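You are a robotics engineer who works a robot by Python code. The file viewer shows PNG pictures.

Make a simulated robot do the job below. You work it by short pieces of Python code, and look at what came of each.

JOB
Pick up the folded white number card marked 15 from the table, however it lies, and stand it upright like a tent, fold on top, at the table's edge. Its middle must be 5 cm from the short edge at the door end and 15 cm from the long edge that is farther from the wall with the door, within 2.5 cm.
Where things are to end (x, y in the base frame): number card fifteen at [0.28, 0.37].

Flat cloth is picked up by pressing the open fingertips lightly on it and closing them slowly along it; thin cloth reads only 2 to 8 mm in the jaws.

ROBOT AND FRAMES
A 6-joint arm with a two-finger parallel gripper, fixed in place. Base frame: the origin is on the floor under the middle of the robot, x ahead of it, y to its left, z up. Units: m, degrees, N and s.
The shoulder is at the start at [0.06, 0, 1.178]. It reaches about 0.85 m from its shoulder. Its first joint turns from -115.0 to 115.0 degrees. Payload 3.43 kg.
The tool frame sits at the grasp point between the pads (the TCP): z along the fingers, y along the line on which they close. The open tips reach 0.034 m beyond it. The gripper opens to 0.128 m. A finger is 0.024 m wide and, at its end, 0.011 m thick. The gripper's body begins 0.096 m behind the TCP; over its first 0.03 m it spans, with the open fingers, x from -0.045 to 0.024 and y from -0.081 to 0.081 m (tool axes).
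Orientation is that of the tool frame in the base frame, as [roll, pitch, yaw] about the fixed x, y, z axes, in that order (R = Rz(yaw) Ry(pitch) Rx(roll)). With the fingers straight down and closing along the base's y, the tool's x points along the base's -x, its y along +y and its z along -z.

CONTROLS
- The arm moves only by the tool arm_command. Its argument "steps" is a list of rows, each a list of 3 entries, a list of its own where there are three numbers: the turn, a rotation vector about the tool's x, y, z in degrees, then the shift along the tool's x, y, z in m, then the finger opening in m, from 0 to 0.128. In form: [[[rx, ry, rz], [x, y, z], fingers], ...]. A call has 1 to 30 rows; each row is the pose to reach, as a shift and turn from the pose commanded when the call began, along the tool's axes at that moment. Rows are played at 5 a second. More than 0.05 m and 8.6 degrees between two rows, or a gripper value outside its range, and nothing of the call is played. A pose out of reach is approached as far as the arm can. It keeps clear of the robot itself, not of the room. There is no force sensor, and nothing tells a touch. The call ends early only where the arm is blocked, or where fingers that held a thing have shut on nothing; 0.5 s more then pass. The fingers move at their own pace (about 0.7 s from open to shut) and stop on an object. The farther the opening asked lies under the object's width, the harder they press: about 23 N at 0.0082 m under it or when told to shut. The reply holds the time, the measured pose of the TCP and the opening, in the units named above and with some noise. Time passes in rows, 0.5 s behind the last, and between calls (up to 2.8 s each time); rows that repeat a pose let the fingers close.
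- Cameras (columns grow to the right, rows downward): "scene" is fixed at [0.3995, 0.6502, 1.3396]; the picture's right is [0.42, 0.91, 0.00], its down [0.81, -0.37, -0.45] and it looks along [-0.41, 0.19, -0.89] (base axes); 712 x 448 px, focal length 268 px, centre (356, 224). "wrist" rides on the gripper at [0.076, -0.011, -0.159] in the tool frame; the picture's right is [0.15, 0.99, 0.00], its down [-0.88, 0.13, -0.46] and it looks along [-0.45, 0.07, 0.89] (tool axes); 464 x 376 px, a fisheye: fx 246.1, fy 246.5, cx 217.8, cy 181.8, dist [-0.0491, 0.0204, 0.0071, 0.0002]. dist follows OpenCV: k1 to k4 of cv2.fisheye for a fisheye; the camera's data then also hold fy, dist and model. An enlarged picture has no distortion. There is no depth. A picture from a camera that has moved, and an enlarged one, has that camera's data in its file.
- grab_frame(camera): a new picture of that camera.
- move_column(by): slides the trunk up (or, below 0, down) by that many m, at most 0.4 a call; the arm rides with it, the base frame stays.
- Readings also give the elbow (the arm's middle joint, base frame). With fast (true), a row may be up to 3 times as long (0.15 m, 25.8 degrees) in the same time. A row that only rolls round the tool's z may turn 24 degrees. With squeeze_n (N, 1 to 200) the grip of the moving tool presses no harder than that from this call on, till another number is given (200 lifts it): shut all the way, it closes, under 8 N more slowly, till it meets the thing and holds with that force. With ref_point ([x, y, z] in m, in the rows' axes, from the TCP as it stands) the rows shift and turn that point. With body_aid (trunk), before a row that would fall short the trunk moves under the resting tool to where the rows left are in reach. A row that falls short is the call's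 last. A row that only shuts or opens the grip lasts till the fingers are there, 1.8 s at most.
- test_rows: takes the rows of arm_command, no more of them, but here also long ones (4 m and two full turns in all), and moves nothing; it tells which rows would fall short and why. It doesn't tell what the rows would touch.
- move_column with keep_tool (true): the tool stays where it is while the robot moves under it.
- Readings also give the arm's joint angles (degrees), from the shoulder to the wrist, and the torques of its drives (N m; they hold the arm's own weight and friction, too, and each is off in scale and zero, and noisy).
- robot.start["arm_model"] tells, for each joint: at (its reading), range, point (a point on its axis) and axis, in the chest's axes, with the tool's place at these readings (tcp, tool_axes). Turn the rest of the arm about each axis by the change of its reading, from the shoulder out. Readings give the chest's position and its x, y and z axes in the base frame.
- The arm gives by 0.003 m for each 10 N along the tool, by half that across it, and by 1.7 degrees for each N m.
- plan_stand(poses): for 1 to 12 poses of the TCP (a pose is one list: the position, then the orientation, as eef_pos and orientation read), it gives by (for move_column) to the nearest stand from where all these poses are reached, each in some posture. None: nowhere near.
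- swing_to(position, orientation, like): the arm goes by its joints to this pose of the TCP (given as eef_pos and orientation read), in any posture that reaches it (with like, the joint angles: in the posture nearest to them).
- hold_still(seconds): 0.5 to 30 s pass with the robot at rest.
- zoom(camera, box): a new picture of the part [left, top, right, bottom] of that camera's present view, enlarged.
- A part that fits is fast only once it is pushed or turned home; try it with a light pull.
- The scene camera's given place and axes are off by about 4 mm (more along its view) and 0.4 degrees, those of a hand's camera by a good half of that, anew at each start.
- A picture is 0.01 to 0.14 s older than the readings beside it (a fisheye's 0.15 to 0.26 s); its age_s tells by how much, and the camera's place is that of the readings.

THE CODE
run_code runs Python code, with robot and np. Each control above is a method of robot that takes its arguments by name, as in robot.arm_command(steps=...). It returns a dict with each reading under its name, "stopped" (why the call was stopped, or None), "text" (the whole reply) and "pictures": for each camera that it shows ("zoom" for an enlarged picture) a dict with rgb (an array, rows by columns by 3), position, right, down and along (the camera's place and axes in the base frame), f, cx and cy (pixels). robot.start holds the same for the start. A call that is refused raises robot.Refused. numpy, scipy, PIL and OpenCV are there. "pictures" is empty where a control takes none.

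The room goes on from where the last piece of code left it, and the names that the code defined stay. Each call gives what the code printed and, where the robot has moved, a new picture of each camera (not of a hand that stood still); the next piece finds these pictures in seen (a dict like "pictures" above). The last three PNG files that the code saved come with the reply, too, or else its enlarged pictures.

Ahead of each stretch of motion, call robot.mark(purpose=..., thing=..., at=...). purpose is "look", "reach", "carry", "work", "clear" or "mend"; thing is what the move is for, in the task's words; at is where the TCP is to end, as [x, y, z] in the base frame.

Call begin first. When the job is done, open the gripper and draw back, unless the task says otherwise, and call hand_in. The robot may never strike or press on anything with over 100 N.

Request:
begin()

```text
The code runs in /workdir/runs/start0.
time: 0.0
eef_pos: [-0.091, 0.5016, 1.0238]
orientation: [-180.0, 0.0, -179.9]
opening: 0.1281
joint angles: [-106.7, 44.7, 0.0, 69.3, 0.0, 66.0, 106.7]
joint torques: [-0.78, -16.7, -0.03, -3.04, 0.07, 0.05, 0.38]
elbow: [-0.0072, 0.2275, 1.3666]
trunk travel left (down, up): [-0.858, 0.132]
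chest position: [-0.0006, 0.0007, 1.1793]
chest axes: [[1.0, -0.0002, 0.0], [0.0002, 1.0, 0.0], [0.0, 0.0, 1.0]]
at 0 s; pictures: scene, wrist
```

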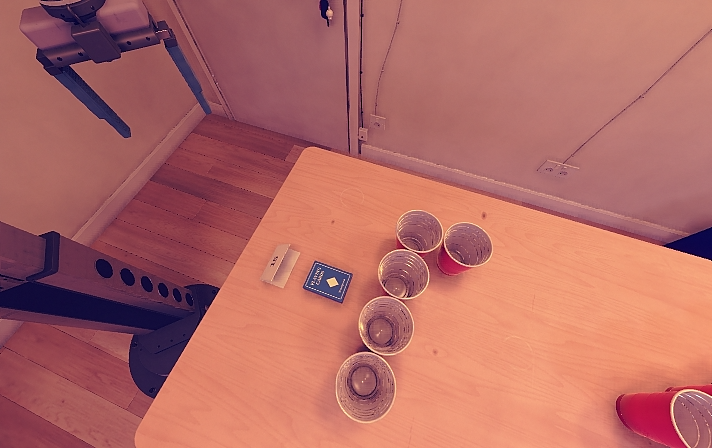

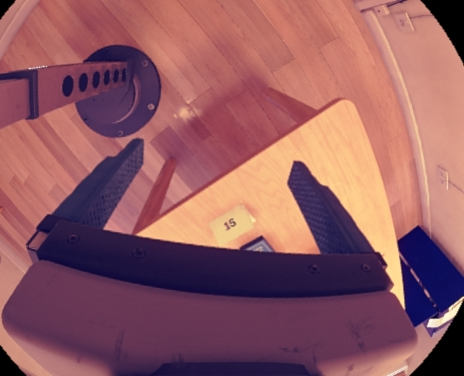

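```python
print(robot.start.keys())
print(robot.start['arm_model'])
for k,p in robot.start['pictures'].items():
    print(k,{a:b for a,b in p.items() if a!='rgb'})
z1=robot.zoom(camera='scene',box=[240,225,360,315])
z2=robot.zoom(camera='wrist',box=[195,190,285,265])
for z in (z1,z2):
    print({a:(b if a!='rgb' else b.shape) for a,b in z['pictures']['zoom'].items()})
```

```text
dict_keys(['stopped', 'text', 'time', 'eef_pos', 'orientation', 'opening', 'joint angles', 'joint torques', 'elbow', 'trunk travel left (down, up)', 'chest position', 'chest axes', 'pictures', 'arm_model'])
{'at': [-106.71, 44.69, 0.0, 69.29, 0.0, 66.02, 106.72], 'range': [[-112.0, 112.0], [-18.0, 155.0], [0.0, 0.0], [2.0, 147.0], [-164.0, 164.0], [-115.0, 115.0], [-172.0, 172.0]], 'point': [[0.06, 0.0, -0.1], [0.06, 0.0, 0.0], [0.042, 0.06, 0.0633], [-0.0072, 0.2239, 0.1865], [-0.0368, 0.3224, 0.1791], [-0.0909, 0.5027, 0.0953], [-0.0909, 0.5027, 0.0253]], 'axis': [[0.0, 0.0, -1.0], [-0.9578, -0.2875, 0.0], [0.0, 0.0, 0.0], [-0.9578, -0.2875, 0.0], [-0.2627, 0.8751, -0.4065], [-0.9578, -0.2876, -0.0001], [0.0001, 0.0, -1.0]], 'slides': [False, False, False, False, False, False, False], 'tcp': [-0.0909, 0.5027, -0.1557], 'tool_axes': [[-1.0, 0.0002, -0.0001], [0.0002, 1.0, 0.0], [0.0001, 0.0, -1.0]]}
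scene {'position': array([0.3995, 0.6502, 1.3396]), 'right': array([0.4192, 0.9079, 0.    ]), 'down': array([ 0.8088, -0.3735, -0.4543]), 'along': array([-0.4124,  0.1904, -0.8909]), 'f': 268.2, 'cx': 356.0, 'cy': 224.0, 'age_s': 0.042}
wrist {'position': array([-0.1676,  0.4919,  1.1817]), 'right': array([-1.474e-01,  9.891e-01,  2.000e-04]), 'down': array([0.8804, 0.131 , 0.4558]), 'along': array([ 0.4508,  0.0673, -0.8901]), 'f': 246.1, 'cx': 217.8, 'cy': 181.8, 'fy': 246.5, 'dist': array([-0.0491,  0.0204,  0.0071,  0.0002]), 'model': 'fisheye', 'age_s': 0.205}
{'position': array([0.3995, 0.6502, 1.3396]), 'right': array([0.4192, 0.9079, 0.    ]), 'down': array([ 0.8088, -0.3735, -0.4543]), 'along': array([-0.4124,  0.1904, -0.8909]), 'f': 1335.2, 'cx': 634.8, 'cy': -5.0, 'age_s': 0.042, 'rgb': (448, 712, 3)}
{'position': array([-0.1676,  0.4919,  1.1817]), 'right': array([-1.474e-01,  9.891e-01,  2.000e-04]), 'down': array([0.8804, 0.131 , 0.4558]), 'along': array([ 0.4508,  0.0673, -0.8901]), 'f': 1183.4, 'cx': 115.1, 'cy': -3.4, 'age_s': 0.205, 'rgb': (464, 464, 3)}
at 0 s; pictures: 002_zoom.png, 003_zoom.png
```

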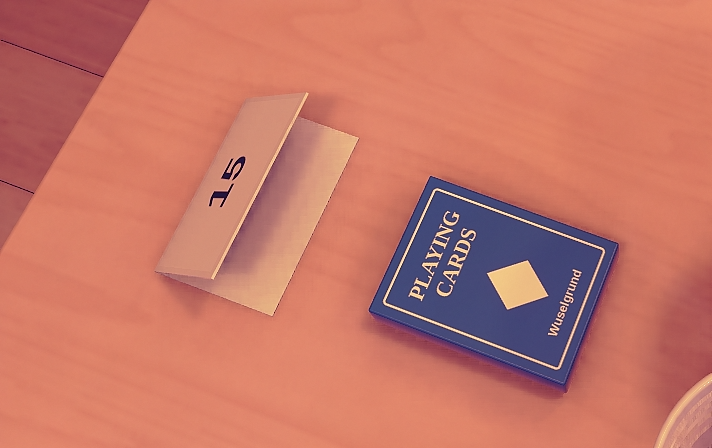

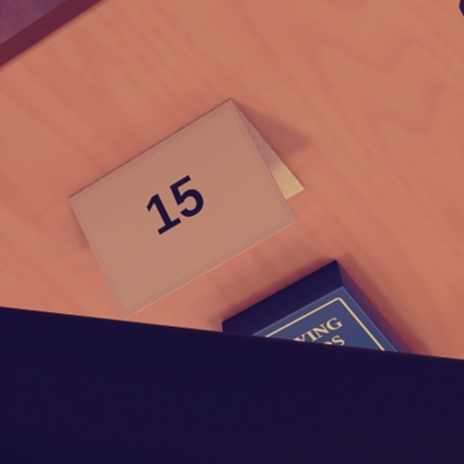

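```python
import cv2
from scipy.spatial.transform import Rotation as Rot
from PIL import Image
np.set_printoptions(precision=4,suppress=True)
def ray(p,u,v):
    if p.get('model')=='fisheye':
        K=np.array([[p['f'],0,p['cx']],[0,p['fy'],p['cy']],[0,0,1]])
        x,y=cv2.fisheye.undistortPoints(np.array([[[u,v]]],float),K,np.array(p['dist']))[0,0]
    else:
        x,y=(u-p['cx'])/p['f'],(v-p['cy'])/p['f']
    d=p['along']+x*p['right']+y*p['down']
    return np.array(p['position']),d/np.linalg.norm(d)
def tri(rs):
    A=np.zeros((3,3));b=np.zeros(3)
    for o,d in rs:
        M=np.eye(3)-np.outer(d,d);A+=M;b+=M@o
    X=np.linalg.solve(A,b)
    return X,[np.linalg.norm(np.cross(X-o,d)) for o,d in rs]
def onz(p,u,v,z):
    o,d=ray(p,u,v);return o+d*(z-o[2])/d[2]
def proj(p,X):
    X=np.atleast_2d(X)-p['position']
    c=np.c_[X@p['right'],X@p['down'],X@p['along']]
    if p.get('model')=='fisheye':
        K=np.array([[p['f'],0,p['cx']],[0,p['fy'],p['cy']],[0,0,1]])
        return cv2.fisheye.projectPoints(c[None],np.zeros(3),np.zeros(3),K,np.array(p['dist']))[0][0]
    return np.c_[c[:,0]/c[:,2]*p['f']+p['cx'],c[:,1]/c[:,2]*p['f']+p['cy']]
S=z1['pictures']['zoom'];W=z2['pictures']['zoom']
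sp=dict(A=(156,271),B=(249,98),C=(214,279),D=(308,93),E=(274,316),F=(359,138))
wp=dict(A=(69,199),B=(232,99),C=(126,316),D=(297,223),F=(305,189))
for k in wp: print(k,*tri([ray(S,*sp[k]),ray(W,*wp[k])]))
S0=robot.start['pictures']['scene'];W0=robot.start['pictures']['wrist']
print('corner',tri([ray(S0,307,147),ray(W0,347,98)]))
print('box',tri([ray(S,431,177),ray(W,343,286)]))
z3=robot.zoom(camera='scene',box=[250,235,310,295])
z4=robot.zoom(camera='scene',box=[0,0,240,160])
z5=robot.zoom(camera='scene',box=[110,130,510,448])
```

```text
A [0.1601 0.5205 0.743 ] [np.float64(0.001019066460598701), np.float64(0.0010190664605985768)]
B [0.0963 0.5841 0.743 ] [np.float64(0.0012738394217444377), np.float64(0.001273839421744396)]
C [0.1896 0.5507 0.7827] [np.float64(0.0007055489669395499), np.float64(0.0007055489669392095)]
D [0.1266 0.6136 0.7854] [np.float64(0.0011100347986218305), np.float64(0.0011100347986218873)]
F [0.1383 0.6257 0.7437] [np.float64(0.0010282810720371224), np.float64(0.0010282810720371209)]
corner (array([-0.1658,  0.7517,  0.7416]), [np.float64(0.0023106673132066743), np.float64(0.00231066731320645)])
box (array([0.1773, 0.6498, 0.7604]), [np.float64(0.0010431676051499265), np.float64(0.0010431676051499202)])
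at 0 s; pictures: 004_zoom.png, 005_zoom.png, 006_zoom.png
```

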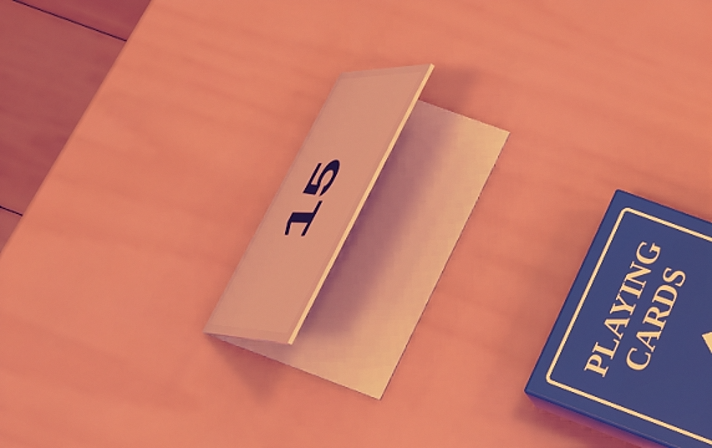

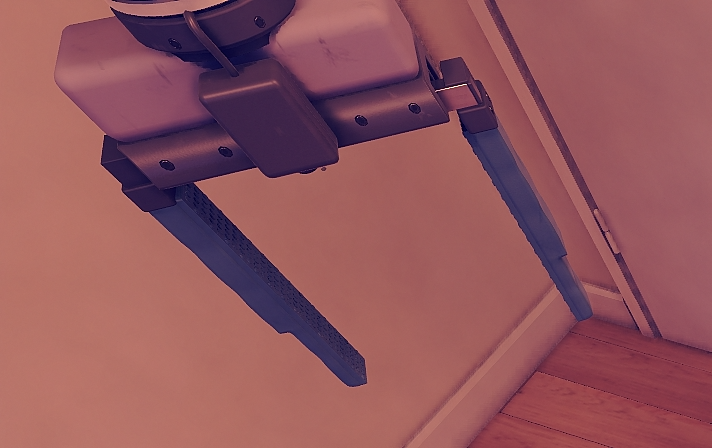

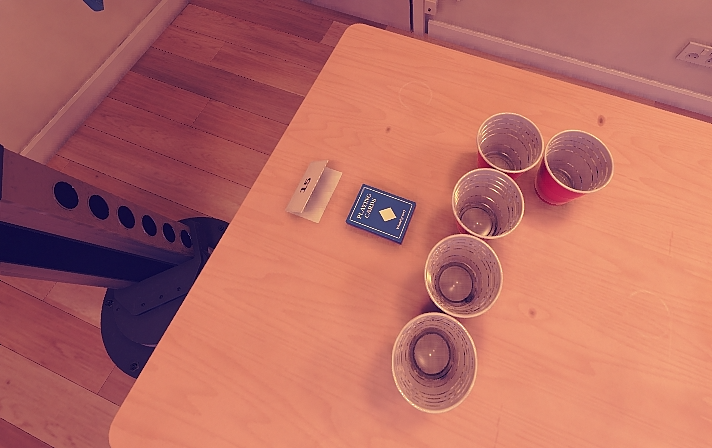

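```python
T=z5['pictures']['zoom'];S3=z3['pictures']['zoom']
zt=0.742
for k in 'ABEF': print(k,onz(S,*sp[k],zt+.001))
print('short edge',[onz(T,*q,zt) for q in [(342,34),(230,223),(112,424)]], onz(S,150,0,zt),onz(S,0,250,zt))
print('long far',[onz(T,*q,zt) for q in [(365,23),(712,122)]])
print('near corner',[onz(T,*q,zt) for q in [(108,435),(111,447)]])
print('box',[onz(S,*q,0.760) for q in [(431,177),(619,243),(566,385),(369,309)]])
print('cups',[onz(T,*q,zt+.12) for q in [(434,362),(463,276),(487,203),(509,143),(578,160)]])
print('goal px',proj(S0,[0.28,0.37,zt]),proj(W0,[0.28,0.37,zt]))
z6=robot.zoom(camera='scene',box=[115,368,235,448])
z7=robot.zoom(camera='wrist',box=[90,120,330,260])
```

```text
A [0.1599 0.5215 0.743 ]
B [0.0959 0.5853 0.743 ]
E [0.2019 0.5639 0.743 ]
F [0.1377 0.6266 0.743 ]
short edge [array([-0.15  ,  0.7263,  0.742 ]), array([0.1424, 0.4365, 0.742 ]), array([0.3365, 0.246 , 0.742 ])] [0.0235 0.556  0.742 ] [0.12   0.4591 0.742 ]
long far [array([-0.158 ,  0.7796,  0.742 ]), array([0.3236, 1.2627, 0.742 ])]
near corner [array([0.3463, 0.2405, 0.742 ]), array([0.3605, 0.243 , 0.742 ])]
box [array([0.1768, 0.6508, 0.76  ]), array([0.2407, 0.7157, 0.76  ]), array([0.2875, 0.6697, 0.76  ]), array([0.2219, 0.6048, 0.76  ])]
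cups [array([0.4378, 0.6482, 0.862 ]), array([0.3733, 0.7175, 0.862 ]), array([0.3075, 0.7871, 0.862 ]), array([0.2452, 0.8573, 0.862 ]), array([0.307 , 0.9297, 0.862 ])]
goal px [[201.4316 365.88  ]] [[144.4161 251.7773]]
at 0 s; pictures: 007_zoom.png, 008_zoom.png
```

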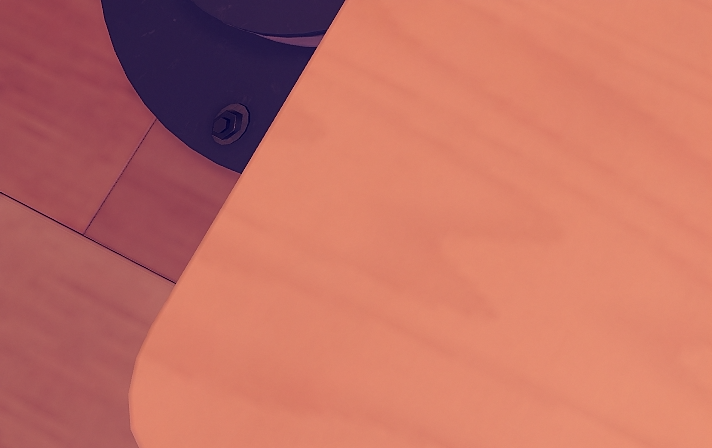

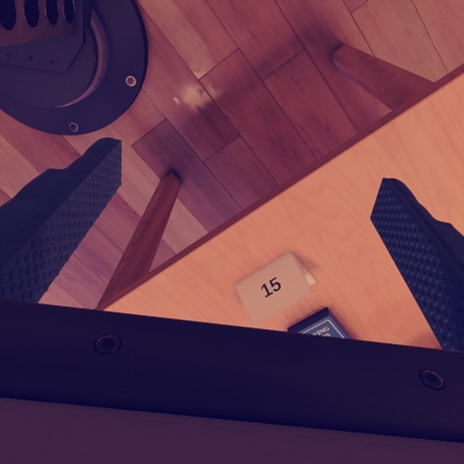

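```python
from scipy.optimize import least_squares
from scipy.spatial.transform import Slerp
AM=robot.start['arm_model']
def fk(q,chest=np.array([0,0,1.179])):
    p=np.array(AM['tcp']);R=np.array(AM['tool_axes']).T
    for i in reversed(range(7)):
        ax=np.array(AM['axis'][i])
        if not ax.any(): continue
        r=Rot.from_rotvec(ax/np.linalg.norm(ax)*np.radians(q[i]-AM['at'][i])).as_matrix()
        c=np.array(AM['point'][i]);p=c+r@(p-c);R=r@R
    return p+chest,R
def ik(p,R,q0):
    def f(q):
        a,b=fk(q);return np.r_[(a-p)*5,Rot.from_matrix(b@R.T).as_rotvec(),q[2]*.01]
    r=least_squares(f,q0);return r.x,np.linalg.norm(r.fun)
az=np.radians(45.2)
M=np.array([np.cos(az),np.sin(az),0]);Sx=np.array([np.sin(az),-np.cos(az),0]);Z=np.array([0,0,1.])
def ori(th):
    t=np.radians(th);z=np.cos(t)*M+np.sin(t)*Z;y=-Sx;x=np.cross(y,z)
    return np.c_[x,y,z]
def rpy(R): return Rot.from_matrix(R).as_euler('xyz',degrees=True)
fold=np.array([0.128,0.5529,zt])
goal=np.array([0.28,0.37,zt])
for th in (-10,-12,-15,-18,-22):
    Rg=ori(th);tip=fold+0.037*M+0.020*Z;pg=tip-0.034*Rg[:,2]
    Re=ori(th-112);dR=Re@Rg.T
    pe=goal+0.0556*Z+dR@(pg-fold)
    qg,e1=ik(pg,Rg,np.array(AM['at'])+[0,30,0,0,40,0,-60]);qe,e2=ik(pe,Re,np.array([-56,80,0,30,0,90,10.]))
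    print(th,pg,qg.round(0),round(e1,4),pe,qe.round(0),round(e2,4))
    print('   ',robot.plan_stand(poses=[list(pg)+list(rpy(Rg)),list(pe)+list(rpy(Re))])['text'])
z8=robot.zoom(camera='wrist',box=[270,145,350,225])
z9=robot.zoom(camera='scene',box=[70,85,150,145])
```

```text
-10 [0.1305 0.5554 0.7679] [-105.   99.   -0.   67.   63.  -73.  -12.] 0.0 [0.296  0.3861 0.7846] [-56. 100.   0.  13.   6.  97.  10.] 0.0199
    by: None
-12 [0.1306 0.5556 0.7691] [-105.   97.   -0.   70.   63.  -72.  -12.] 0.0 [0.2967 0.3868 0.784 ] [-55. 101.   0.  13.   6.  97.   9.] 0.05
    by: None
-15 [0.1309 0.5559 0.7708] [-105.   94.    0.   73.   63.  -69.  -12.] 0.0 [0.2977 0.3878 0.783 ] [-55. 101.   0.  13.   6.  98.   9.] 0.0952
    by: None
-18 [0.1313 0.5562 0.7725] [-104.   91.   -0.   76.   63.  -66.  -12.] 0.0 [0.2987 0.3888 0.7818] [-55. 101.  -0.  13.   7.  99.   9.] 0.1402
    by: None
-22 [0.1319 0.5568 0.7747] [-103.   88.    0.   79.   64.  -61.  -13.] 0.0 [0.2999 0.3901 0.7803] [-55. 101.  -0.  13.   7. 100.   9.] 0.1999
    by: None
at 0 s; pictures: scene, wrist, 014_zoom.png, 015_zoom.png
```

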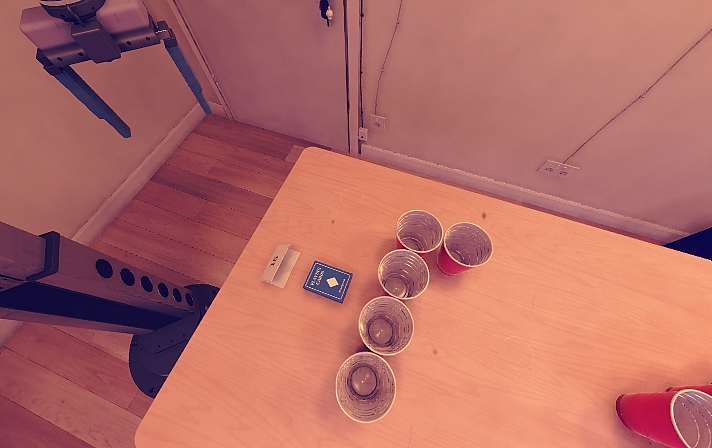

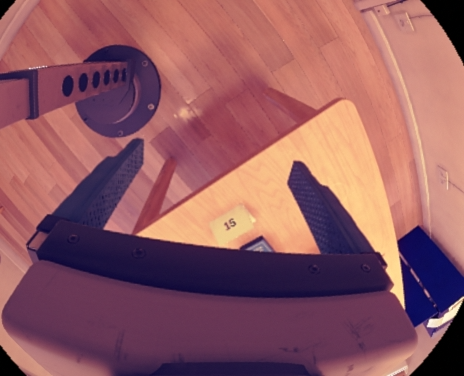

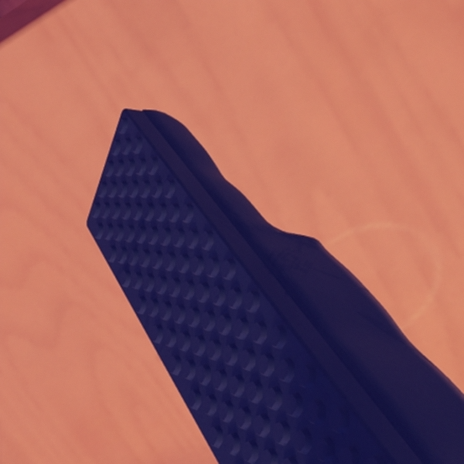

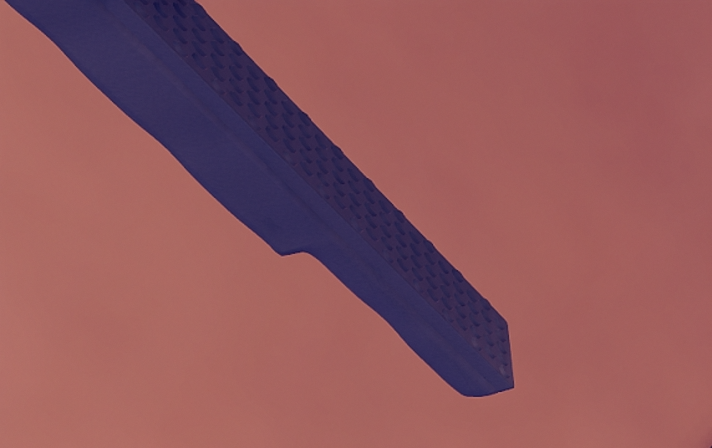

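```python
lim=np.array(AM['range'])
def Rz(a): return Rot.from_euler('z',a,degrees=True).as_matrix()
for th in (-15,-22,-30):
    Rg=ori(th);tip=fold+0.036*M+0.018*Z;pg=tip-0.034*Rg[:,2]
    qg,e1=ik(pg,Rg,np.array(AM['at'])+[0,30,0,0,40,0,-60])
    for yaw in (-180,-160,-135,-90,90,135,160,180):
        Re=Rz(yaw)@ori(th-112);dR=Re@Rg.T
        pe=goal+0.0556*Z+dR@(pg-fold)
        sols=[]
        for q5 in (-120,-40,40,120):
            for q6 in (-60,60):
                q,e=ik(pe,Re,np.array([-60,60,0,80,q5,q6,0.]))
                q=(q+180)%360-180
                if e<1e-3 and (q>=lim[:,0]-.1).all() and (q<=lim[:,1]+.1).all() and not any(abs(q-s).max()<2 for s in sols): sols.append(q)
        print(th,yaw,qg.round(0),[s.round(0) for s in sols])
```

```text
-15 -180 [-105.   94.   -0.   72.   63.  -69.  -12.] [array([ -69.,   62.,    0.,  128., -160.,   45.,    5.])]
-15 -160 [-105.   94.   -0.   72.   63.  -69.  -12.] []
-15 -135 [-105.   94.   -0.   72.   63.  -69.  -12.] [array([-42.,  62.,   0., 122., 135.,  39.,  -4.])]
-15 -90 [-105.   94.   -0.   72.   63.  -69.  -12.] [array([ -36.,   68.,    0.,   92., -121.,  -44., -151.]), array([-36.,  68.,   0.,  92.,  59.,  44.,  29.])]
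-15 90 [-105.   94.   -0.   72.   63.  -69.  -12.] [array([-79.,  77.,   0.,  67., -34.,  63., -33.]), array([-79.,  77.,   0.,  67., 146., -63., 147.])]
-15 135 [-105.   94.   -0.   72.   63.  -69.  -12.] [array([-83.,  64.,   0., 105., -83.,  37., -17.]), array([-83.,  64.,   0., 105.,  97., -37., 163.])]
-15 160 [-105.   94.   -0.   72.   63.  -69.  -12.] [array([ -78.,   62.,    0.,  120., -129.,   38.,    3.])]
-15 180 [-105.   94.   -0.   72.   63.  -69.  -12.] [array([ -69.,   62.,    0.,  128., -160.,   45.,    5.])]
-22 -180 [-103.   88.   -0.   79.   64.  -61.  -13.] [array([ -71.,   67.,    0.,  129., -159.,   58.,    8.])]
-22 -160 [-103.   88.   -0.   79.   64.  -61.  -13.] []
-22 -135 [-103.   88.   -0.   79.   64.  -61.  -13.] [array([-37.,  66.,   0., 122., -47., -49., 172.]), array([-37.,  66.,   0., 122., 133.,  49.,  -8.])]
-22 -90 [-103.   88.   -0.   79.   64.  -61.  -13.] [array([ -32.,   72.,    0.,   88., -120.,  -51., -155.]), array([-32.,  72.,   0.,  88.,  60.,  51.,  25.])]
-22 90 [-103.   88.   -0.   79.   64.  -61.  -13.] [array([-81.,  84.,   0.,  57., -36.,  73., -32.]), array([-81.,  84.,   0.,  57., 144., -73., 148.])]
-22 135 [-103.   88.   -0.   79.   64.  -61.  -13.] [array([-87.,  68.,   0., 103., -84.,  44., -13.]), array([-87.,  68.,   0., 103.,  96., -44., 167.])]
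-22 160 [-103.   88.   -0.   79.   64.  -61.  -13.] [array([ -82.,   66.,    0.,  120., -128.,   48.,    7.])]
-22 180 [-103.   88.   -0.   79.   64.  -61.  -13.] [array([ -71.,   67.,    0.,  129., -159.,   58.,    8.])]
-30 -180 [-101.   82.   -0.   83.   65.  -53.  -16.] [array([ -74.,   74.,    0.,  128., -156.,   71.,   11.]), array([ -74.,   74.,    0.,  128.,   24.,  -71., -169.])]
-30 -160 [-101.   82.   -0.   83.   65.  -53.  -16.] []
-30 -135 [-101.   82.   -0.   83.   65.  -53.  -16.] [array([-33.,  72.,   0., 120., -51., -59., 168.]), array([-33.,  72.,   0., 120., 129.,  59., -12.])]
-30 -90 [-101.   82.   -0.   83.   65.  -53.  -16.] [array([ -29.,   78.,    0.,   82., -119.,  -60., -158.]), array([-29.,  78.,   0.,  82.,  61.,  60.,  22.])]
-30 90 [-101.   82.   -0.   83.   65.  -53.  -16.] [array([-84.,  95.,   0.,  40., -38.,  85., -34.]), array([-84.,  95.,   0.,  40., 142., -85., 146.])]
-30 135 [-101.   82.   -0.   83.   65.  -53.  -16.] [array([-91.,  74.,   0.,  99., -83.,  53.,  -9.]), array([-91.,  74.,   0.,  99.,  97., -53., 170.])]
-30 160 [-101.   82.   -0.   83.   65.  -53.  -16.] [array([ -87.,   72.,    0.,  118., -124.,   57.,   11.]), array([ -87.,   72.,    0.,  118.,   56.,  -57., -169.])]
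-30 180 [-101.   82.   -0.   83.   65.  -53.  -16.] [array([ -74.,   74.,    0.,  128., -156.,   71.,   11.]), array([ -74.,   74.,    0.,  128.,   24.,  -71., -169.])]
at 0 s; pictures: none, as the robot has not moved
```

```python
TH=-30
Rg=ori(TH);tip=fold+0.034*M+0.0175*Z;pg=tip-0.034*Rg[:,2]
cmd=[np.array([-0.0909,0.5025,1.0237]),Rot.from_euler('xyz',[180,0,180],degrees=True).as_matrix()]
def rows_of(poses,base=None):
    p0,R0=base or cmd
    return [[list(map(float,Rot.from_matrix(R0.T@R).as_rotvec(degrees=True))),list(map(float,R0.T@(p-p0))),float(g)] for p,R,g in poses]
def check(poses,q,base=None,every=1):
    pp,Rp=base or cmd
    for i,(p,R,g) in enumerate(poses):
        q,e=ik(p,R,q)
        if i%every==0 or i==len(poses)-1: print(i,p.round(3),q.round(0),round(e,3),round(np.linalg.norm(p-pp),3),round(np.degrees(Rot.from_matrix(R@Rp.T).magnitude()),1))
        pp,Rp=p,R
    return q
def go(poses,**kw):
    r=robot.arm_command(steps=rows_of(poses),**kw)
    cmd[0],cmd[1]=poses[-1][0].copy(),poses[-1][1].copy()
    print(r['text']);print('stopped',r['stopped'],'aim',cmd[0],rpy(cmd[1]))
    return r
def ease(n,a=0.2):
    t=(np.arange(n)+.5)/n;v=np.minimum(1,np.minimum(t,1-t)/a);return np.cumsum(v)/v.sum()
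def bez(P,t):
    P=np.array(P)
    while len(P)>1:P=(1-t)*P[:-1]+t*P[1:]
    return P[0]
ppre=pg-0.06*Rg[:,2]+0.01*Z
sl=Slerp([0,1],Rot.from_matrix([cmd[1],Rg]))
app=[(bez([cmd[0],ppre-0.05*Rg[:,2]+0.04*Z,ppre],t),sl(min(t,1)).as_matrix(),0.128) for t in ease(13)]
q=check(app,np.array(AM['at']))
print(robot.test_rows(steps=rows_of(app+[(pg,Rg,0.128)]))['text'])
```

```text
0 [-0.085  0.502  1.018] [-107.   44.   -0.   71.   -1.   65.  106.] 0.0 0.008 1.4
1 [-0.069  0.501  1.003] [-107.   44.    0.   75.   -5.   61.  106.] 0.0 0.023 4.1
2 [-0.043  0.499  0.979] [-107.   44.    0.   81.  -12.   54.  107.] 0.0 0.036 6.8
3 [-0.018  0.498  0.955] [-107.   45.    0.   86.  -21.   48.  110.] 0.0 0.034 7.1
4 [0.004 0.498 0.932] [-107.   46.   -0.   91.  -32.   43.  116.] 0.0 0.032 7.1
5 [0.024 0.499 0.911] [-107.   48.    0.   94.  -45.   39.  124.] 0.0 0.029 7.1
6 [0.042 0.501 0.891] [-107.   51.    0.   97.  -60.   38.  135.] 0.0 0.027 7.1
7 [0.057 0.503 0.873] [-108.   55.   -0.   99.  -74.   38.  146.] 0.0 0.024 7.1
8 [0.07  0.506 0.856] [-108.   59.    0.  100.  -87.   41.  155.] 0.0 0.022 7.1
9 [0.081 0.51  0.84 ] [-108.   64.    0.   99.  -98.   46.  162.] 0.0 0.019 7.1
10 [0.089 0.515 0.826] [-108.   69.   -0.   98. -106.   51.  167.] 0.0 0.017 6.8
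11 [0.093 0.518 0.819] [-108.   72.    0.   97. -110.   55.  168.] 0.0 0.009 4.1
12 [0.095 0.519 0.816] [-108.   73.   -0.   97. -111.   56.  169.] 0.0 0.003 1.4
every row is in reach
at 0 s; pictures: scene, wrist
```

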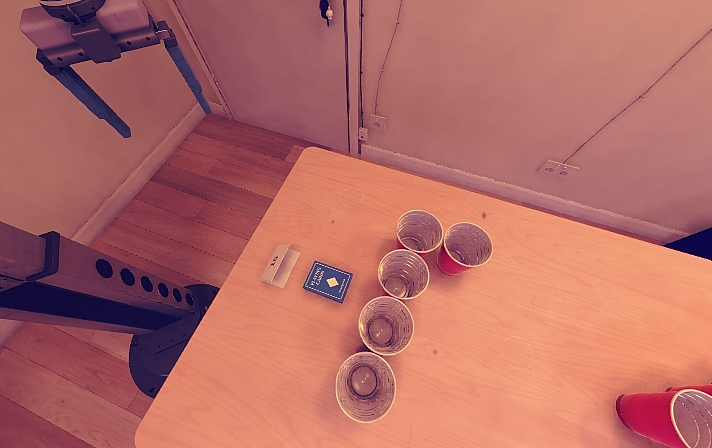

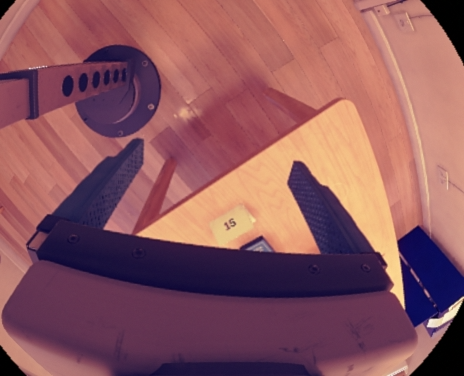

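```python
qg,_=ik(pg,Rg,q)
Re=Rz(180)@ori(TH-112);dR=Re@Rg.T
pe=goal+0.0556*Z+dR@(pg-fold)
rv=Rot.from_matrix(Rg.T@Re).as_rotvec();print(np.degrees(rv),pe,qg)
if rv[2]>0: rv=rv-2*np.pi*rv/np.linalg.norm(rv)
card=np.array([fold+sg*0.045*Sx+o for sg in (1,-1) for o in (0*M,0.06*M,0.043*M+0.042*Z)])
cardT=(card-pg)@Rg
hand=np.array([[x,y,0.034] for x in(-.012,.012) for y in (-.058,.058)]+[[x,y,z] for x in(-.045,.024) for y in (-.085,.085) for z in (-.096,-.126)])
def carry_path(pg,Rg,pe,rv,n=29,hov=0.025):
    out=[]
    tr=np.r_[0,0,ease(n-3,0.12),1]
    for t,u in zip(ease(n,0.08),tr):
        out.append((bez([pg,pg+0.14*Z,pe+0.14*Z,pe+hov*Z],t),Rg@Rot.from_rotvec(rv*u).as_matrix(),0.0))
    return out
car=carry_path(pg,Rg,pe,rv)
check(car,qg,base=[pg,Rg])
print([ (round((cardT@R.T+p)[:,2].min()-zt,3),round((hand@R.T+p)[:,2].min()-zt,3)) for p,R,g in car])
```

```text
[ -12.5562    0.     -179.5615] [0.2587 0.3485 0.7805] [-101.5278   81.9163   -0.       83.3038 -115.0403   52.7083  164.5227]
0 [0.131 0.556 0.78 ] [-102.   81.   -0.   84. -115.   53.  165.] 0.0 0.003 0.0
1 [0.132 0.555 0.79 ] [-101.   79.    0.   86. -115.   53.  165.] 0.0 0.01 0.0
2 [0.133 0.553 0.804] [-101.   77.   -0.   89. -116.   53.  164.] 0.0 0.014 1.3
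3 [0.135 0.549 0.817] [-101.   74.   -0.   92. -117.   53.  161.] 0.0 0.014 3.8
4 [0.138 0.544 0.829] [-101.   71.    0.   96. -118.   53.  156.] 0.0 0.013 6.3
5 [0.142 0.538 0.84 ] [-100.   69.   -0.  100. -120.   53.  150.] 0.0 0.013 7.9
6 [0.147 0.531 0.849] [ -99.   66.    0.  103. -122.   53.  144.] 0.0 0.013 7.9
7 [0.152 0.522 0.858] [ -98.   64.   -0.  107. -125.   54.  137.] 0.0 0.013 7.9
8 [0.158 0.513 0.865] [ -97.   62.    0.  110. -127.   54.  131.] 0.0 0.013 7.9
9 [0.164 0.503 0.872] [ -96.   60.   -0.  114. -129.   54.  125.] 0.0 0.013 7.9
10 [0.17  0.492 0.877] [ -95.   58.    0.  117. -132.   55.  119.] 0.0 0.014 7.9
11 [0.177 0.481 0.881] [ -94.   56.   -0.  120. -134.   55.  113.] 0.0 0.014 7.9
12 [0.184 0.47  0.884] [ -92.   55.    0.  123. -137.   56.  107.] 0.0 0.014 7.9
13 [0.191 0.458 0.886] [ -91.   54.   -0.  126. -139.   56.  100.] 0.0 0.014 7.9
14 [0.199 0.446 0.887] [ -89.   53.    0.  128. -141.   57.   94.] 0.0 0.014 7.9
15 [0.206 0.435 0.887] [ -87.   52.   -0.  131. -144.   58.   87.] 0.0 0.014 7.9
16 [0.213 0.424 0.886] [ -86.   52.    0.  132. -146.   59.   80.] 0.0 0.013 7.9
17 [0.219 0.412 0.883] [ -84.   52.    0.  134. -148.   60.   73.] 0.0 0.013 7.9
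18 [0.226 0.402 0.88 ] [ -82.   52.    0.  135. -150.   61.   66.] 0.0 0.013 7.9
19 [0.232 0.392 0.876] [ -81.   53.    0.  136. -152.   62.   59.] 0.0 0.013 7.9
20 [0.238 0.383 0.87 ] [ -79.   54.   -0.  137. -153.   63.   51.] 0.0 0.012 7.9
21 [0.243 0.374 0.864] [ -78.   55.    0.  138. -154.   64.   44.] 0.0 0.012 7.9
22 [0.248 0.367 0.856] [ -76.   57.   -0.  138. -155.   65.   36.] 0.0 0.012 7.9
23 [0.251 0.36  0.848] [ -75.   59.   -0.  137. -156.   67.   28.] 0.0 0.011 7.9
24 [0.255 0.355 0.838] [ -75.   61.   -0.  136. -156.   68.   21.] 0.0 0.011 7.9
25 [0.257 0.351 0.828] [ -74.   63.    0.  135. -156.   69.   15.] 0.0 0.011 6.3
26 [0.258 0.349 0.816] [ -74.   66.   -0.  134. -156.   70.   11.] 0.0 0.012 3.8
27 [0.259 0.349 0.808] [ -74.   68.   -0.  132. -156.   70.   10.] 0.0 0.008 1.3
28 [0.259 0.349 0.805] [ -74.   68.    0.  132. -156.   70.   10.] 0.0 0.003 0.0
[(np.float64(0.003), np.float64(0.01)), (np.float64(0.013), np.float64(0.02)), (np.float64(0.026), np.float64(0.033)), (np.float64(0.037), np.float64(0.043)), (np.float64(0.045), np.float64(0.05)), (np.float64(0.051), np.float64(0.055)), (np.float64(0.055), np.float64(0.059)), (np.float64(0.059), np.float64(0.062)), (np.float64(0.063), np.float64(0.065)), (np.float64(0.065), np.float64(0.068)), (np.float64(0.067), np.float64(0.07)), (np.float64(0.069), np.float64(0.072)), (np.float64(0.07), np.float64(0.074)), (np.float64(0.071), np.float64(0.076)), (np.float64(0.071), np.float64(0.077)), (np.float64(0.071), np.float64(0.077)), (np.float64(0.071), np.float64(0.076)), (np.float64(0.07), np.float64(0.074)), (np.float64(0.069), np.float64(0.072)), (np.float64(0.067), np.float64(0.07)), (np.float64(0.065), np.float64(0.068)), (np.float64(0.062), np.float64(0.066)), (np.float64(0.059), np.float64(0.063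)), (np.float64(0.055), np.float64(0.06)), (np.float64(0.051), np.float64(0.057)), (np.float64(0.044), np.float64(0.051)), (np.float64(0.035), np.float64(0.043)), (np.float64(0.028), np.float64(0.036)), (np.float64(0.025), np.float64(0.033))]
at 0 s; pictures: none, as the robot has not moved
```

```python
robot.mark(purpose='reach',thing='number card 15',at=list(map(float,pg)))
r=go(app)
w=r['pictures']['wrist']
px=proj(w,card);print(px)
c=px.mean(0)
za=robot.zoom(camera='wrist',box=[int(c[0]-65),int(c[1]-65),int(c[0]+65),int(c[1]+65)])
zb=robot.zoom(camera='scene',box=[200,200,360,310])
print(proj(za['pictures']['zoom'],card))
```

```text
time: 3.0
eef_pos: [0.0955, 0.5196, 0.8166]
orientation: [180.0, 59.9, -135.0]
opening: 0.1281
joint angles: [-108.0, 72.7, 0.0, 96.6, -110.8, 55.4, 168.4]
joint torques: [-0.83, -16.27, 0.06, -0.44, -0.22, 0.9, 0.4]
elbow: [-0.0297, 0.2801, 1.2349]
joints allow a turn about the tool's z of: [0.0, -340.0]
trunk travel left (down, up): [-0.858, 0.132]
chest position: [-0.0006, 0.0008, 1.1793]
chest axes: [[1.0, 0.0, 0.0], [0.0, 1.0, -0.0001], [0.0, 0.0001, 1.0]]
stopped None aim [0.0946 0.5193 0.8165] [-180.    60.  -134.8]
Traceback (most recent call last):
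  File "code8", line 4, in <module>
    w=r['pictures']['wrist']
      ~~~~~~~~~~~~~^^^^^^^^^
KeyError: 'wrist'
at 3 s; pictures: scene, wrist
```

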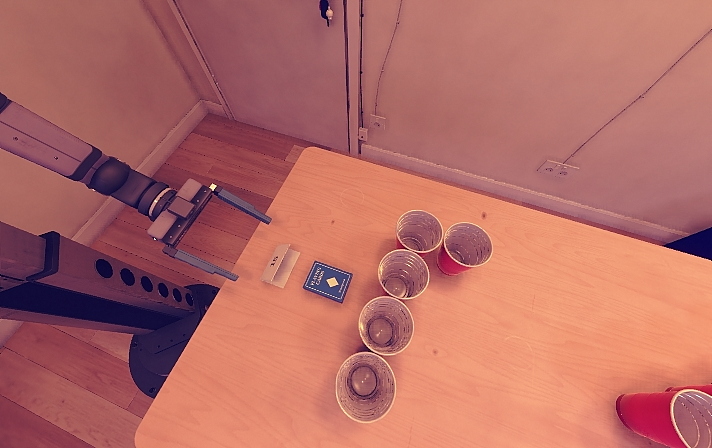

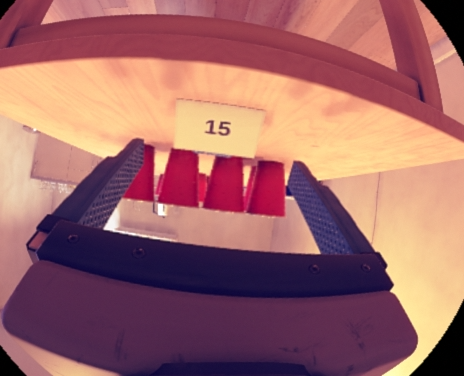

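```python
w=seen['wrist']
px=proj(w,card);print(px)
c=px.mean(0)
za=robot.zoom(camera='wrist',box=[int(c[0]-60),int(c[1]-60),int(c[0]+60),int(c[1]+60)])
zb=robot.zoom(camera='scene',box=[170,190,340,300])
print(proj(za['pictures']['zoom'],card))
tips=np.array([[x,y,0.034] for y in (-.064,.064) for x in(-.012,.012)])
pm=np.array(r['eef_pos']);Rm=Rot.from_euler('xyz',r['orientation'],degrees=True).as_matrix()
print(proj(zb['pictures']['zoom'],tips@Rm.T+pm),proj(w,tips@Rm.T+pm))
```

```text
[[177.9768  98.5961]
 [182.0915 117.146 ]
 [175.1284 148.2323]
 [268.6225 111.9947]
 [255.5438 127.63  ]
 [255.2027 159.2379]]
[[ 81.7575 141.2324]
 [ 99.3903 213.5242]
 [ 76.9767 326.3754]
 [411.0555 191.8081]
 [360.9178 252.3126]
 [357.6232 365.5334]]
[[291.7572 357.0513]
 [287.0366 360.2689]
 [416.7597 140.2183]
 [408.3108 150.3443]] [[143.4338 162.9846]
 [144.3612 137.1876]
 [284.3078 181.9288]
 [291.0855 157.7701]]
at 3 s; pictures: 021_zoom.png, 022_zoom.png
```

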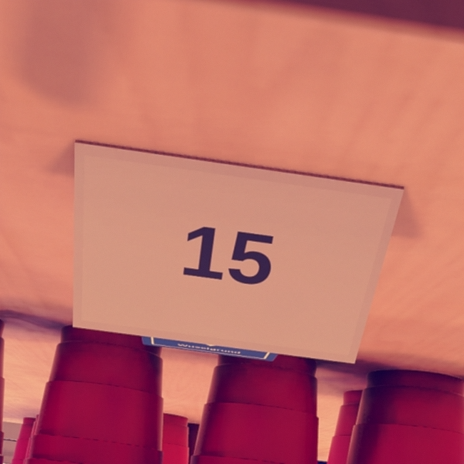

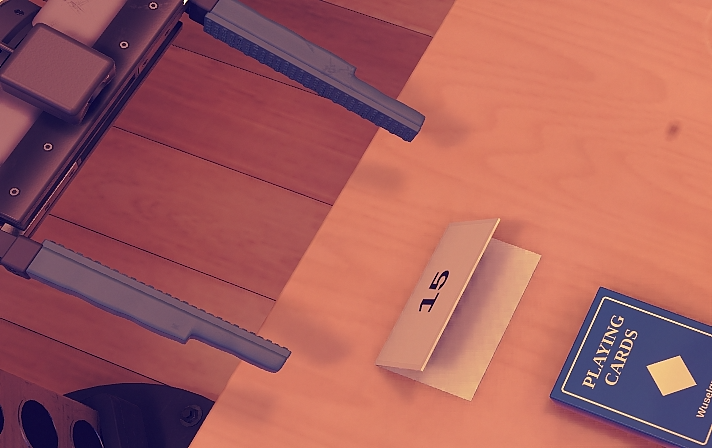

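```python
W2=za['pictures']['zoom']
w2=dict(A=(75,142),B=(404,188),C=(73,327),D=(356,363))
P={}
for k in w2:
    P[k],e=tri([ray(S,*sp[k]),ray(W,*wp[k]),ray(W2,*w2[k])])
    print(k,P[k],np.array(e),tri([ray(W,*wp[k]),ray(W2,*w2[k])])[0])
print((P['A']+P['B'])/2,(P['C']+P['D'])/2,np.linalg.norm(P['A']-P['B']),np.linalg.norm(P['C']-P['D']))
for a,b in ('AB','CD'):
    d=P[a]-P[b];print(np.degrees(np.arctan2(d[1],d[0])))
d=(P['C']+P['D']-P['A']-P['B'])/2;print(np.linalg.norm(d),np.degrees(np.arctan2(d[2],d@M)))
print(proj(z8['pictures']['zoom'],tips@Rot.from_euler('xyz',robot.start['orientation'],degrees=True).as_matrix().T+robot.start['eef_pos']))
```

```text
A [0.1603 0.5202 0.7427] [0.0014 0.0007 0.0007] [0.1605 0.5195 0.7428]
B [0.0968 0.5838 0.7419] [0.0019 0.0009 0.0011] [0.0976 0.5832 0.7413]
C [0.1898 0.5506 0.7838] [0.001  0.001  0.0009] [0.1885 0.5495 0.7847]
D [0.1265 0.6137 0.7842] [0.0012 0.0014 0.0008] [0.1269 0.6133 0.7839]
[0.1286 0.552  0.7423] [0.1581 0.5821 0.784 ] 0.08987758808185849 0.08938628482255138
-45.00649470474145
-44.95089567375241
0.05934319851458588 44.641273928299114
[[-628.8341  121.2518]
 [-628.7969   -9.5292]
 [  71.4689  214.6115]
 [ 108.5026   94.1984]]
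at 3 s; pictures: none, as the robot has not moved
```

```python
az=np.radians(45.0)
M=np.array([np.cos(az),np.sin(az),0]);Sx=np.array([np.sin(az),-np.cos(az),0])
zt=0.7415
fold=np.array([0.1286,0.552,0.742])
Rg=ori(TH);tip=fold+0.034*M+0.0165*Z;pg=tip-0.034*Rg[:,2]
robot.mark(purpose='reach',thing='number card 15',at=list(map(float,pg)))
p0=cmd[0].copy()
path=[(p0+(pg-p0)*t,Rg,0.128-0.018*t) for t in ease(5,0.3)]+[(pg,Rg,0.0)]
r=go(path,squeeze_n=4)
zb=robot.zoom(camera='scene',box=[215,215,345,305])
za=robot.zoom(camera='wrist',box=[135,70,305,240])
print(za['opening'])
```

```text
time: 6.6
eef_pos: [0.1316, 0.5569, 0.7749]
orientation: [-179.6, 59.9, -134.7]
opening: 0.0898
joint angles: [-101.5, 82.1, 0.0, 83.0, -114.6, 52.6, 164.1]
joint torques: [-0.93, -16.61, 0.15, -0.87, -0.24, 0.87, 0.38]
elbow: [0.0012, 0.2901, 1.1856]
joints allow a turn about the tool's z of: [0.0, -330.0]
trunk travel left (down, up): [-0.858, 0.132]
chest position: [-0.0006, 0.0007, 1.1793]
chest axes: [[1.0, 0.0, 0.0], [0.0, 1.0, 0.0], [0.0, 0.0, 1.0]]
stopped None aim [0.1318 0.5552 0.7755] [-180.   60. -135.]
Traceback (most recent call last):
  File "code11", line 13, in <module>
    print(za['opening'])
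          ~~^^^^^^^^^^^
KeyError: 'opening'
at 7 s; pictures: scene, wrist, 024_zoom.png, 025_zoom.png
```

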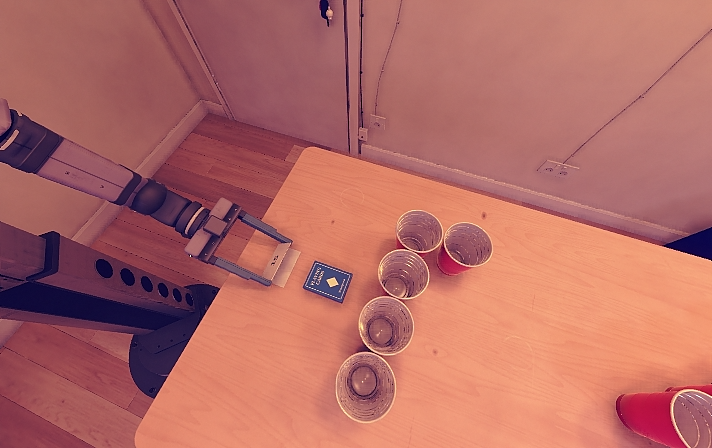

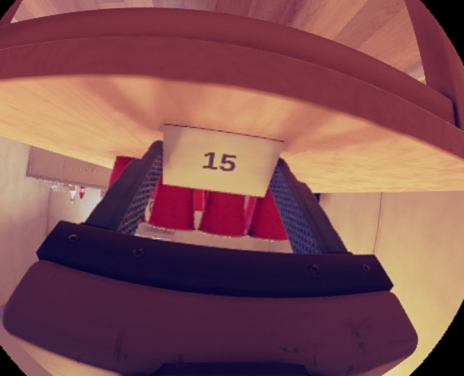

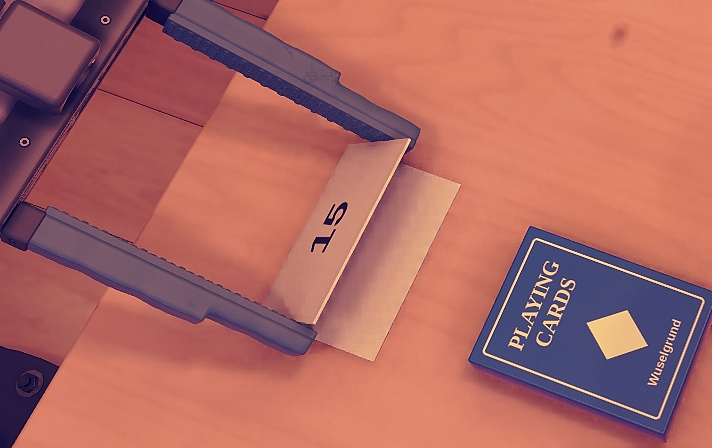

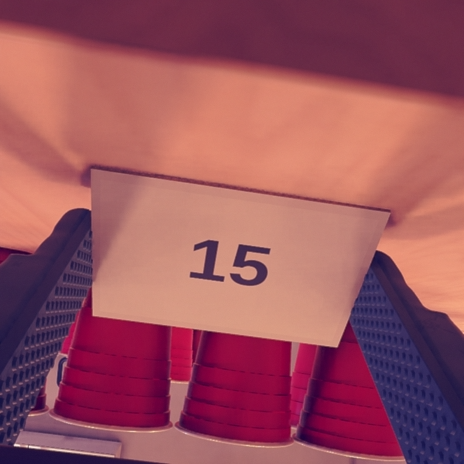

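```python
Wg=za['pictures']['zoom']
Re=Rz(180)@ori(TH-112.3);dR=Re@Rg.T
goal=np.array([0.28,0.37,zt])
pe=goal+0.0558*Z+dR@(pg-fold)
rv=Rot.from_matrix(Rg.T@Re).as_rotvec()
if rv[2]>0: rv=rv-2*np.pi*rv/np.linalg.norm(rv)
car=carry_path(pg,Rg,pe,rv,n=29,hov=0.02)
t=robot.test_rows(steps=rows_of(car))['text'];print(t,pe)
if t.strip().startswith('every row is in reach'):
    robot.mark(purpose='carry',thing='number card 15',at=list(map(float,pe)))
    r=go(car)
    za=robot.zoom(camera='wrist',box=[135,70,305,240])
    zb=robot.zoom(camera='scene',box=[120,325,250,415])
```

```text
would fall short: row 24, 25, 26, 27, 28, 29 (row 24: the arm would meet the robot's body; short by 0.004 m and 3.0 degrees; another posture of the arm reaches the last pose; with body_aid the robot looks for a place from which the rows are in reach) [0.2593 0.3493 0.7804]
at 7 s; pictures: scene, wrist
```

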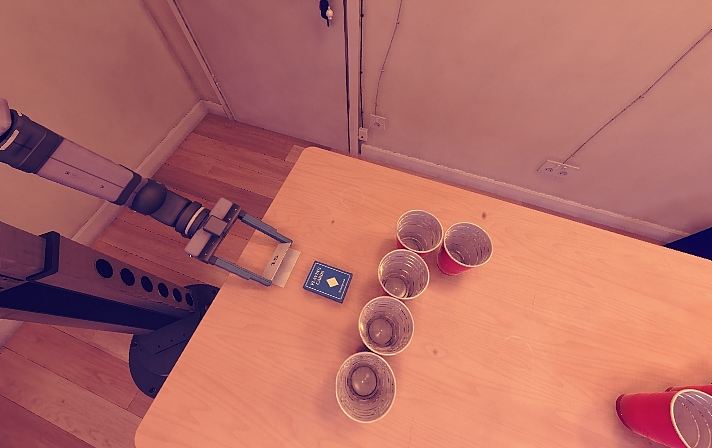

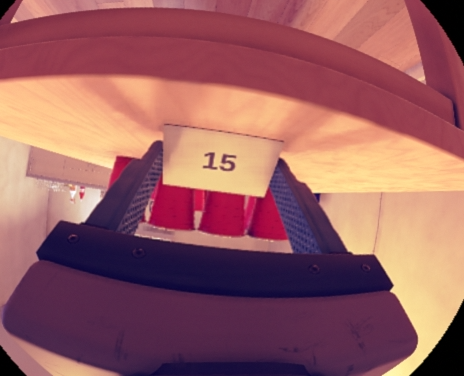

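```python
def endpose(yaw,dz=0):
    Re=Rz(yaw)@ori(TH-112.3);dR=Re@Rg.T
    pe=goal+(0.0558+dz)*Z+dR@(pg-fold)
    rv=Rot.from_matrix(Rg.T@Re).as_rotvec()
    if rv[2]>0: rv=rv-2*np.pi*rv/np.linalg.norm(rv)
    return pe,Re,rv
for yaw,dz in [(180,0),(180,-.04),(180,-.08),(180,-.12),(170,0),(160,0),(150,0)]:
    pe,Re,rv=endpose(yaw,dz)
    c=carry_path(pg,Rg,pe,rv,n=28,hov=0.02)+[(pe,Re,0),(pe-0.05*Re[:,2]+0.02*Z,Re,0)]
    print(yaw,dz,ik(pe,Re,np.array([-74,74,0,128,-156,71,11.]))[0].round(0),robot.test_rows(steps=rows_of(c))['text'])
pe,Re,rv=endpose(180)
print(robot.plan_stand(poses=[list(pg)+list(rpy(Rg)),list(pe)+list(rpy(Re))])['text'])
```

```text
180 0 [ -74.   74.    0.  128. -156.   71.   11.] would fall short: row 24, 25, 26, 27, 28, 29, 30 (row 24: the arm would meet the robot's body; short by 0.014 m and 10.0 degrees; the last pose is in reach with the trunk moved by 0.1 m; with body_aid the robot looks for a place from which the rows are in reach)
180 -0.04 [ -74.   82.    0.  121. -156.   72.   11.] would fall short: row 30 (row 30: the arm would meet the robot's body; short by 0.021 m and 0.0 degrees; the last pose is in reach with the trunk moved by 0.05 m; with body_aid the robot looks for a place from which the rows are in reach)
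180 -0.08 [ -74.   89.   -0.  113. -156.   72.   11.] every row is in reach
180 -0.12 [ -74.   97.   -0.  104. -156.   71.   11.] every row is in reach
170 0 [ -82.   73.    0.  124. -140.   64.   13.] every row is in reach
160 0 [ -87.   72.    0.  118. -124.   58.   11.] every row is in reach
150 0 [ -90.   72.   -0.  111. -107.   53.    4.] every row is in reach
by: 0.0
at 7 s; pictures: scene, wrist
```

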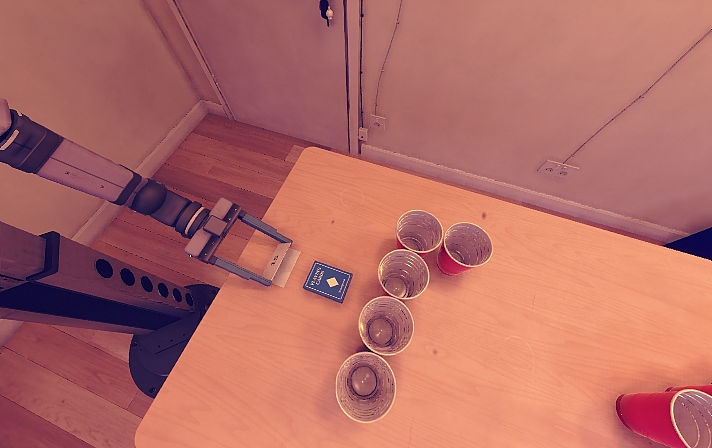

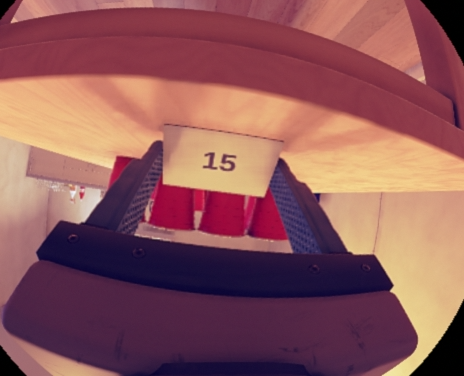

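```python
pe,Re,rv=endpose(180)
def carry2(p0,R0,pe,rv,n=25,hov=0.02):
    return [(bez([p0,p0+0.02*Z+0.05*Sx,pe+0.11*Z,pe+hov*Z],t),R0@Rot.from_rotvec(rv*u).as_matrix(),0.0) for t,u in zip(ease(n,0.12),ease(n,0.12))]
H=0.09
c=carry2(pg+H*Z,Rg,pe,rv)
print('clear',min((cardT@R.T+p)[:,2].min()-zt for p,R,g in c),min((hand@R.T+p)[:,2].min()-zt for p,R,g in c))
t=robot.test_rows(steps=rows_of(c+[(pe,Re,0),(pe-0.05*Re[:,2]+0.03*Z,Re,0)],base=[pg+H*Z,Rg]))['text'];print(t)
if t.strip().startswith('every row is in reach'):
    robot.mark(purpose='carry',thing='number card 15',at=list(map(float,pe)))
    r=robot.move_column(by=H);print(r['text'])
    cmd[0]=cmd[0]+(r['chest position'][2]-1.1793)*Z
    c=carry2(cmd[0],Rg,pe,rv)
    t=robot.test_rows(steps=rows_of(c))['text'];print(t)
    if t.strip().startswith('every row is in reach') and r['opening']>0.085:
        r=go(c)
    za=robot.zoom(camera='wrist',box=[135,70,305,240])
    zb=robot.zoom(camera='scene',box=[120,325,250,415])
```

```text
clear 0.02045827956872215 0.02858716054704491
every row is in reach
time: 8.2
eef_pos: [0.1323, 0.557, 0.8635]
orientation: [-179.7, 59.7, -134.7]
opening: 0.0899
joint angles: [-101.5, 82.6, 0.0, 82.6, -114.8, 52.7, 164.3]
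joint torques: [-0.82, -16.91, 0.0, -0.67, -0.13, 0.79, 0.33]
elbow: [0.0032, 0.2924, 1.2733]
trunk travel left (down, up): [-0.948, 0.042]
chest position: [-0.0005, 0.0005, 1.2705]
chest axes: [[1.0, 0.0, 0.0], [0.0, 1.0, -0.0002], [0.0, 0.0002, 1.0]]
every row is in reach
time: 13.6
eef_pos: [0.2585, 0.3481, 0.7979]
orientation: [-179.7, -52.3, 44.8]
opening: 0.0899
joint angles: [-74.2, 88.1, 0.0, 114.1, -156.2, 72.1, 11.3]
joint torques: [-0.47, -12.74, 0.18, 1.69, 0.18, 0.83, 0.34]
elbow: [0.1405, 0.2879, 1.2445]
joints allow a turn about the tool's z of: [160.0, -180.0]
trunk travel left (down, up): [-0.948, 0.042]
chest position: [-0.0006, 0.0004, 1.2705]
chest axes: [[1.0, 0.0, 0.0001], [0.0, 1.0, 0.0], [-0.0001, 0.0, 1.0]]
stopped None aim [0.2593 0.3493 0.8004] [-180.   -52.3   45. ]
at 14 s; pictures: scene, wrist, 042_zoom.png, 043_zoom.png
```

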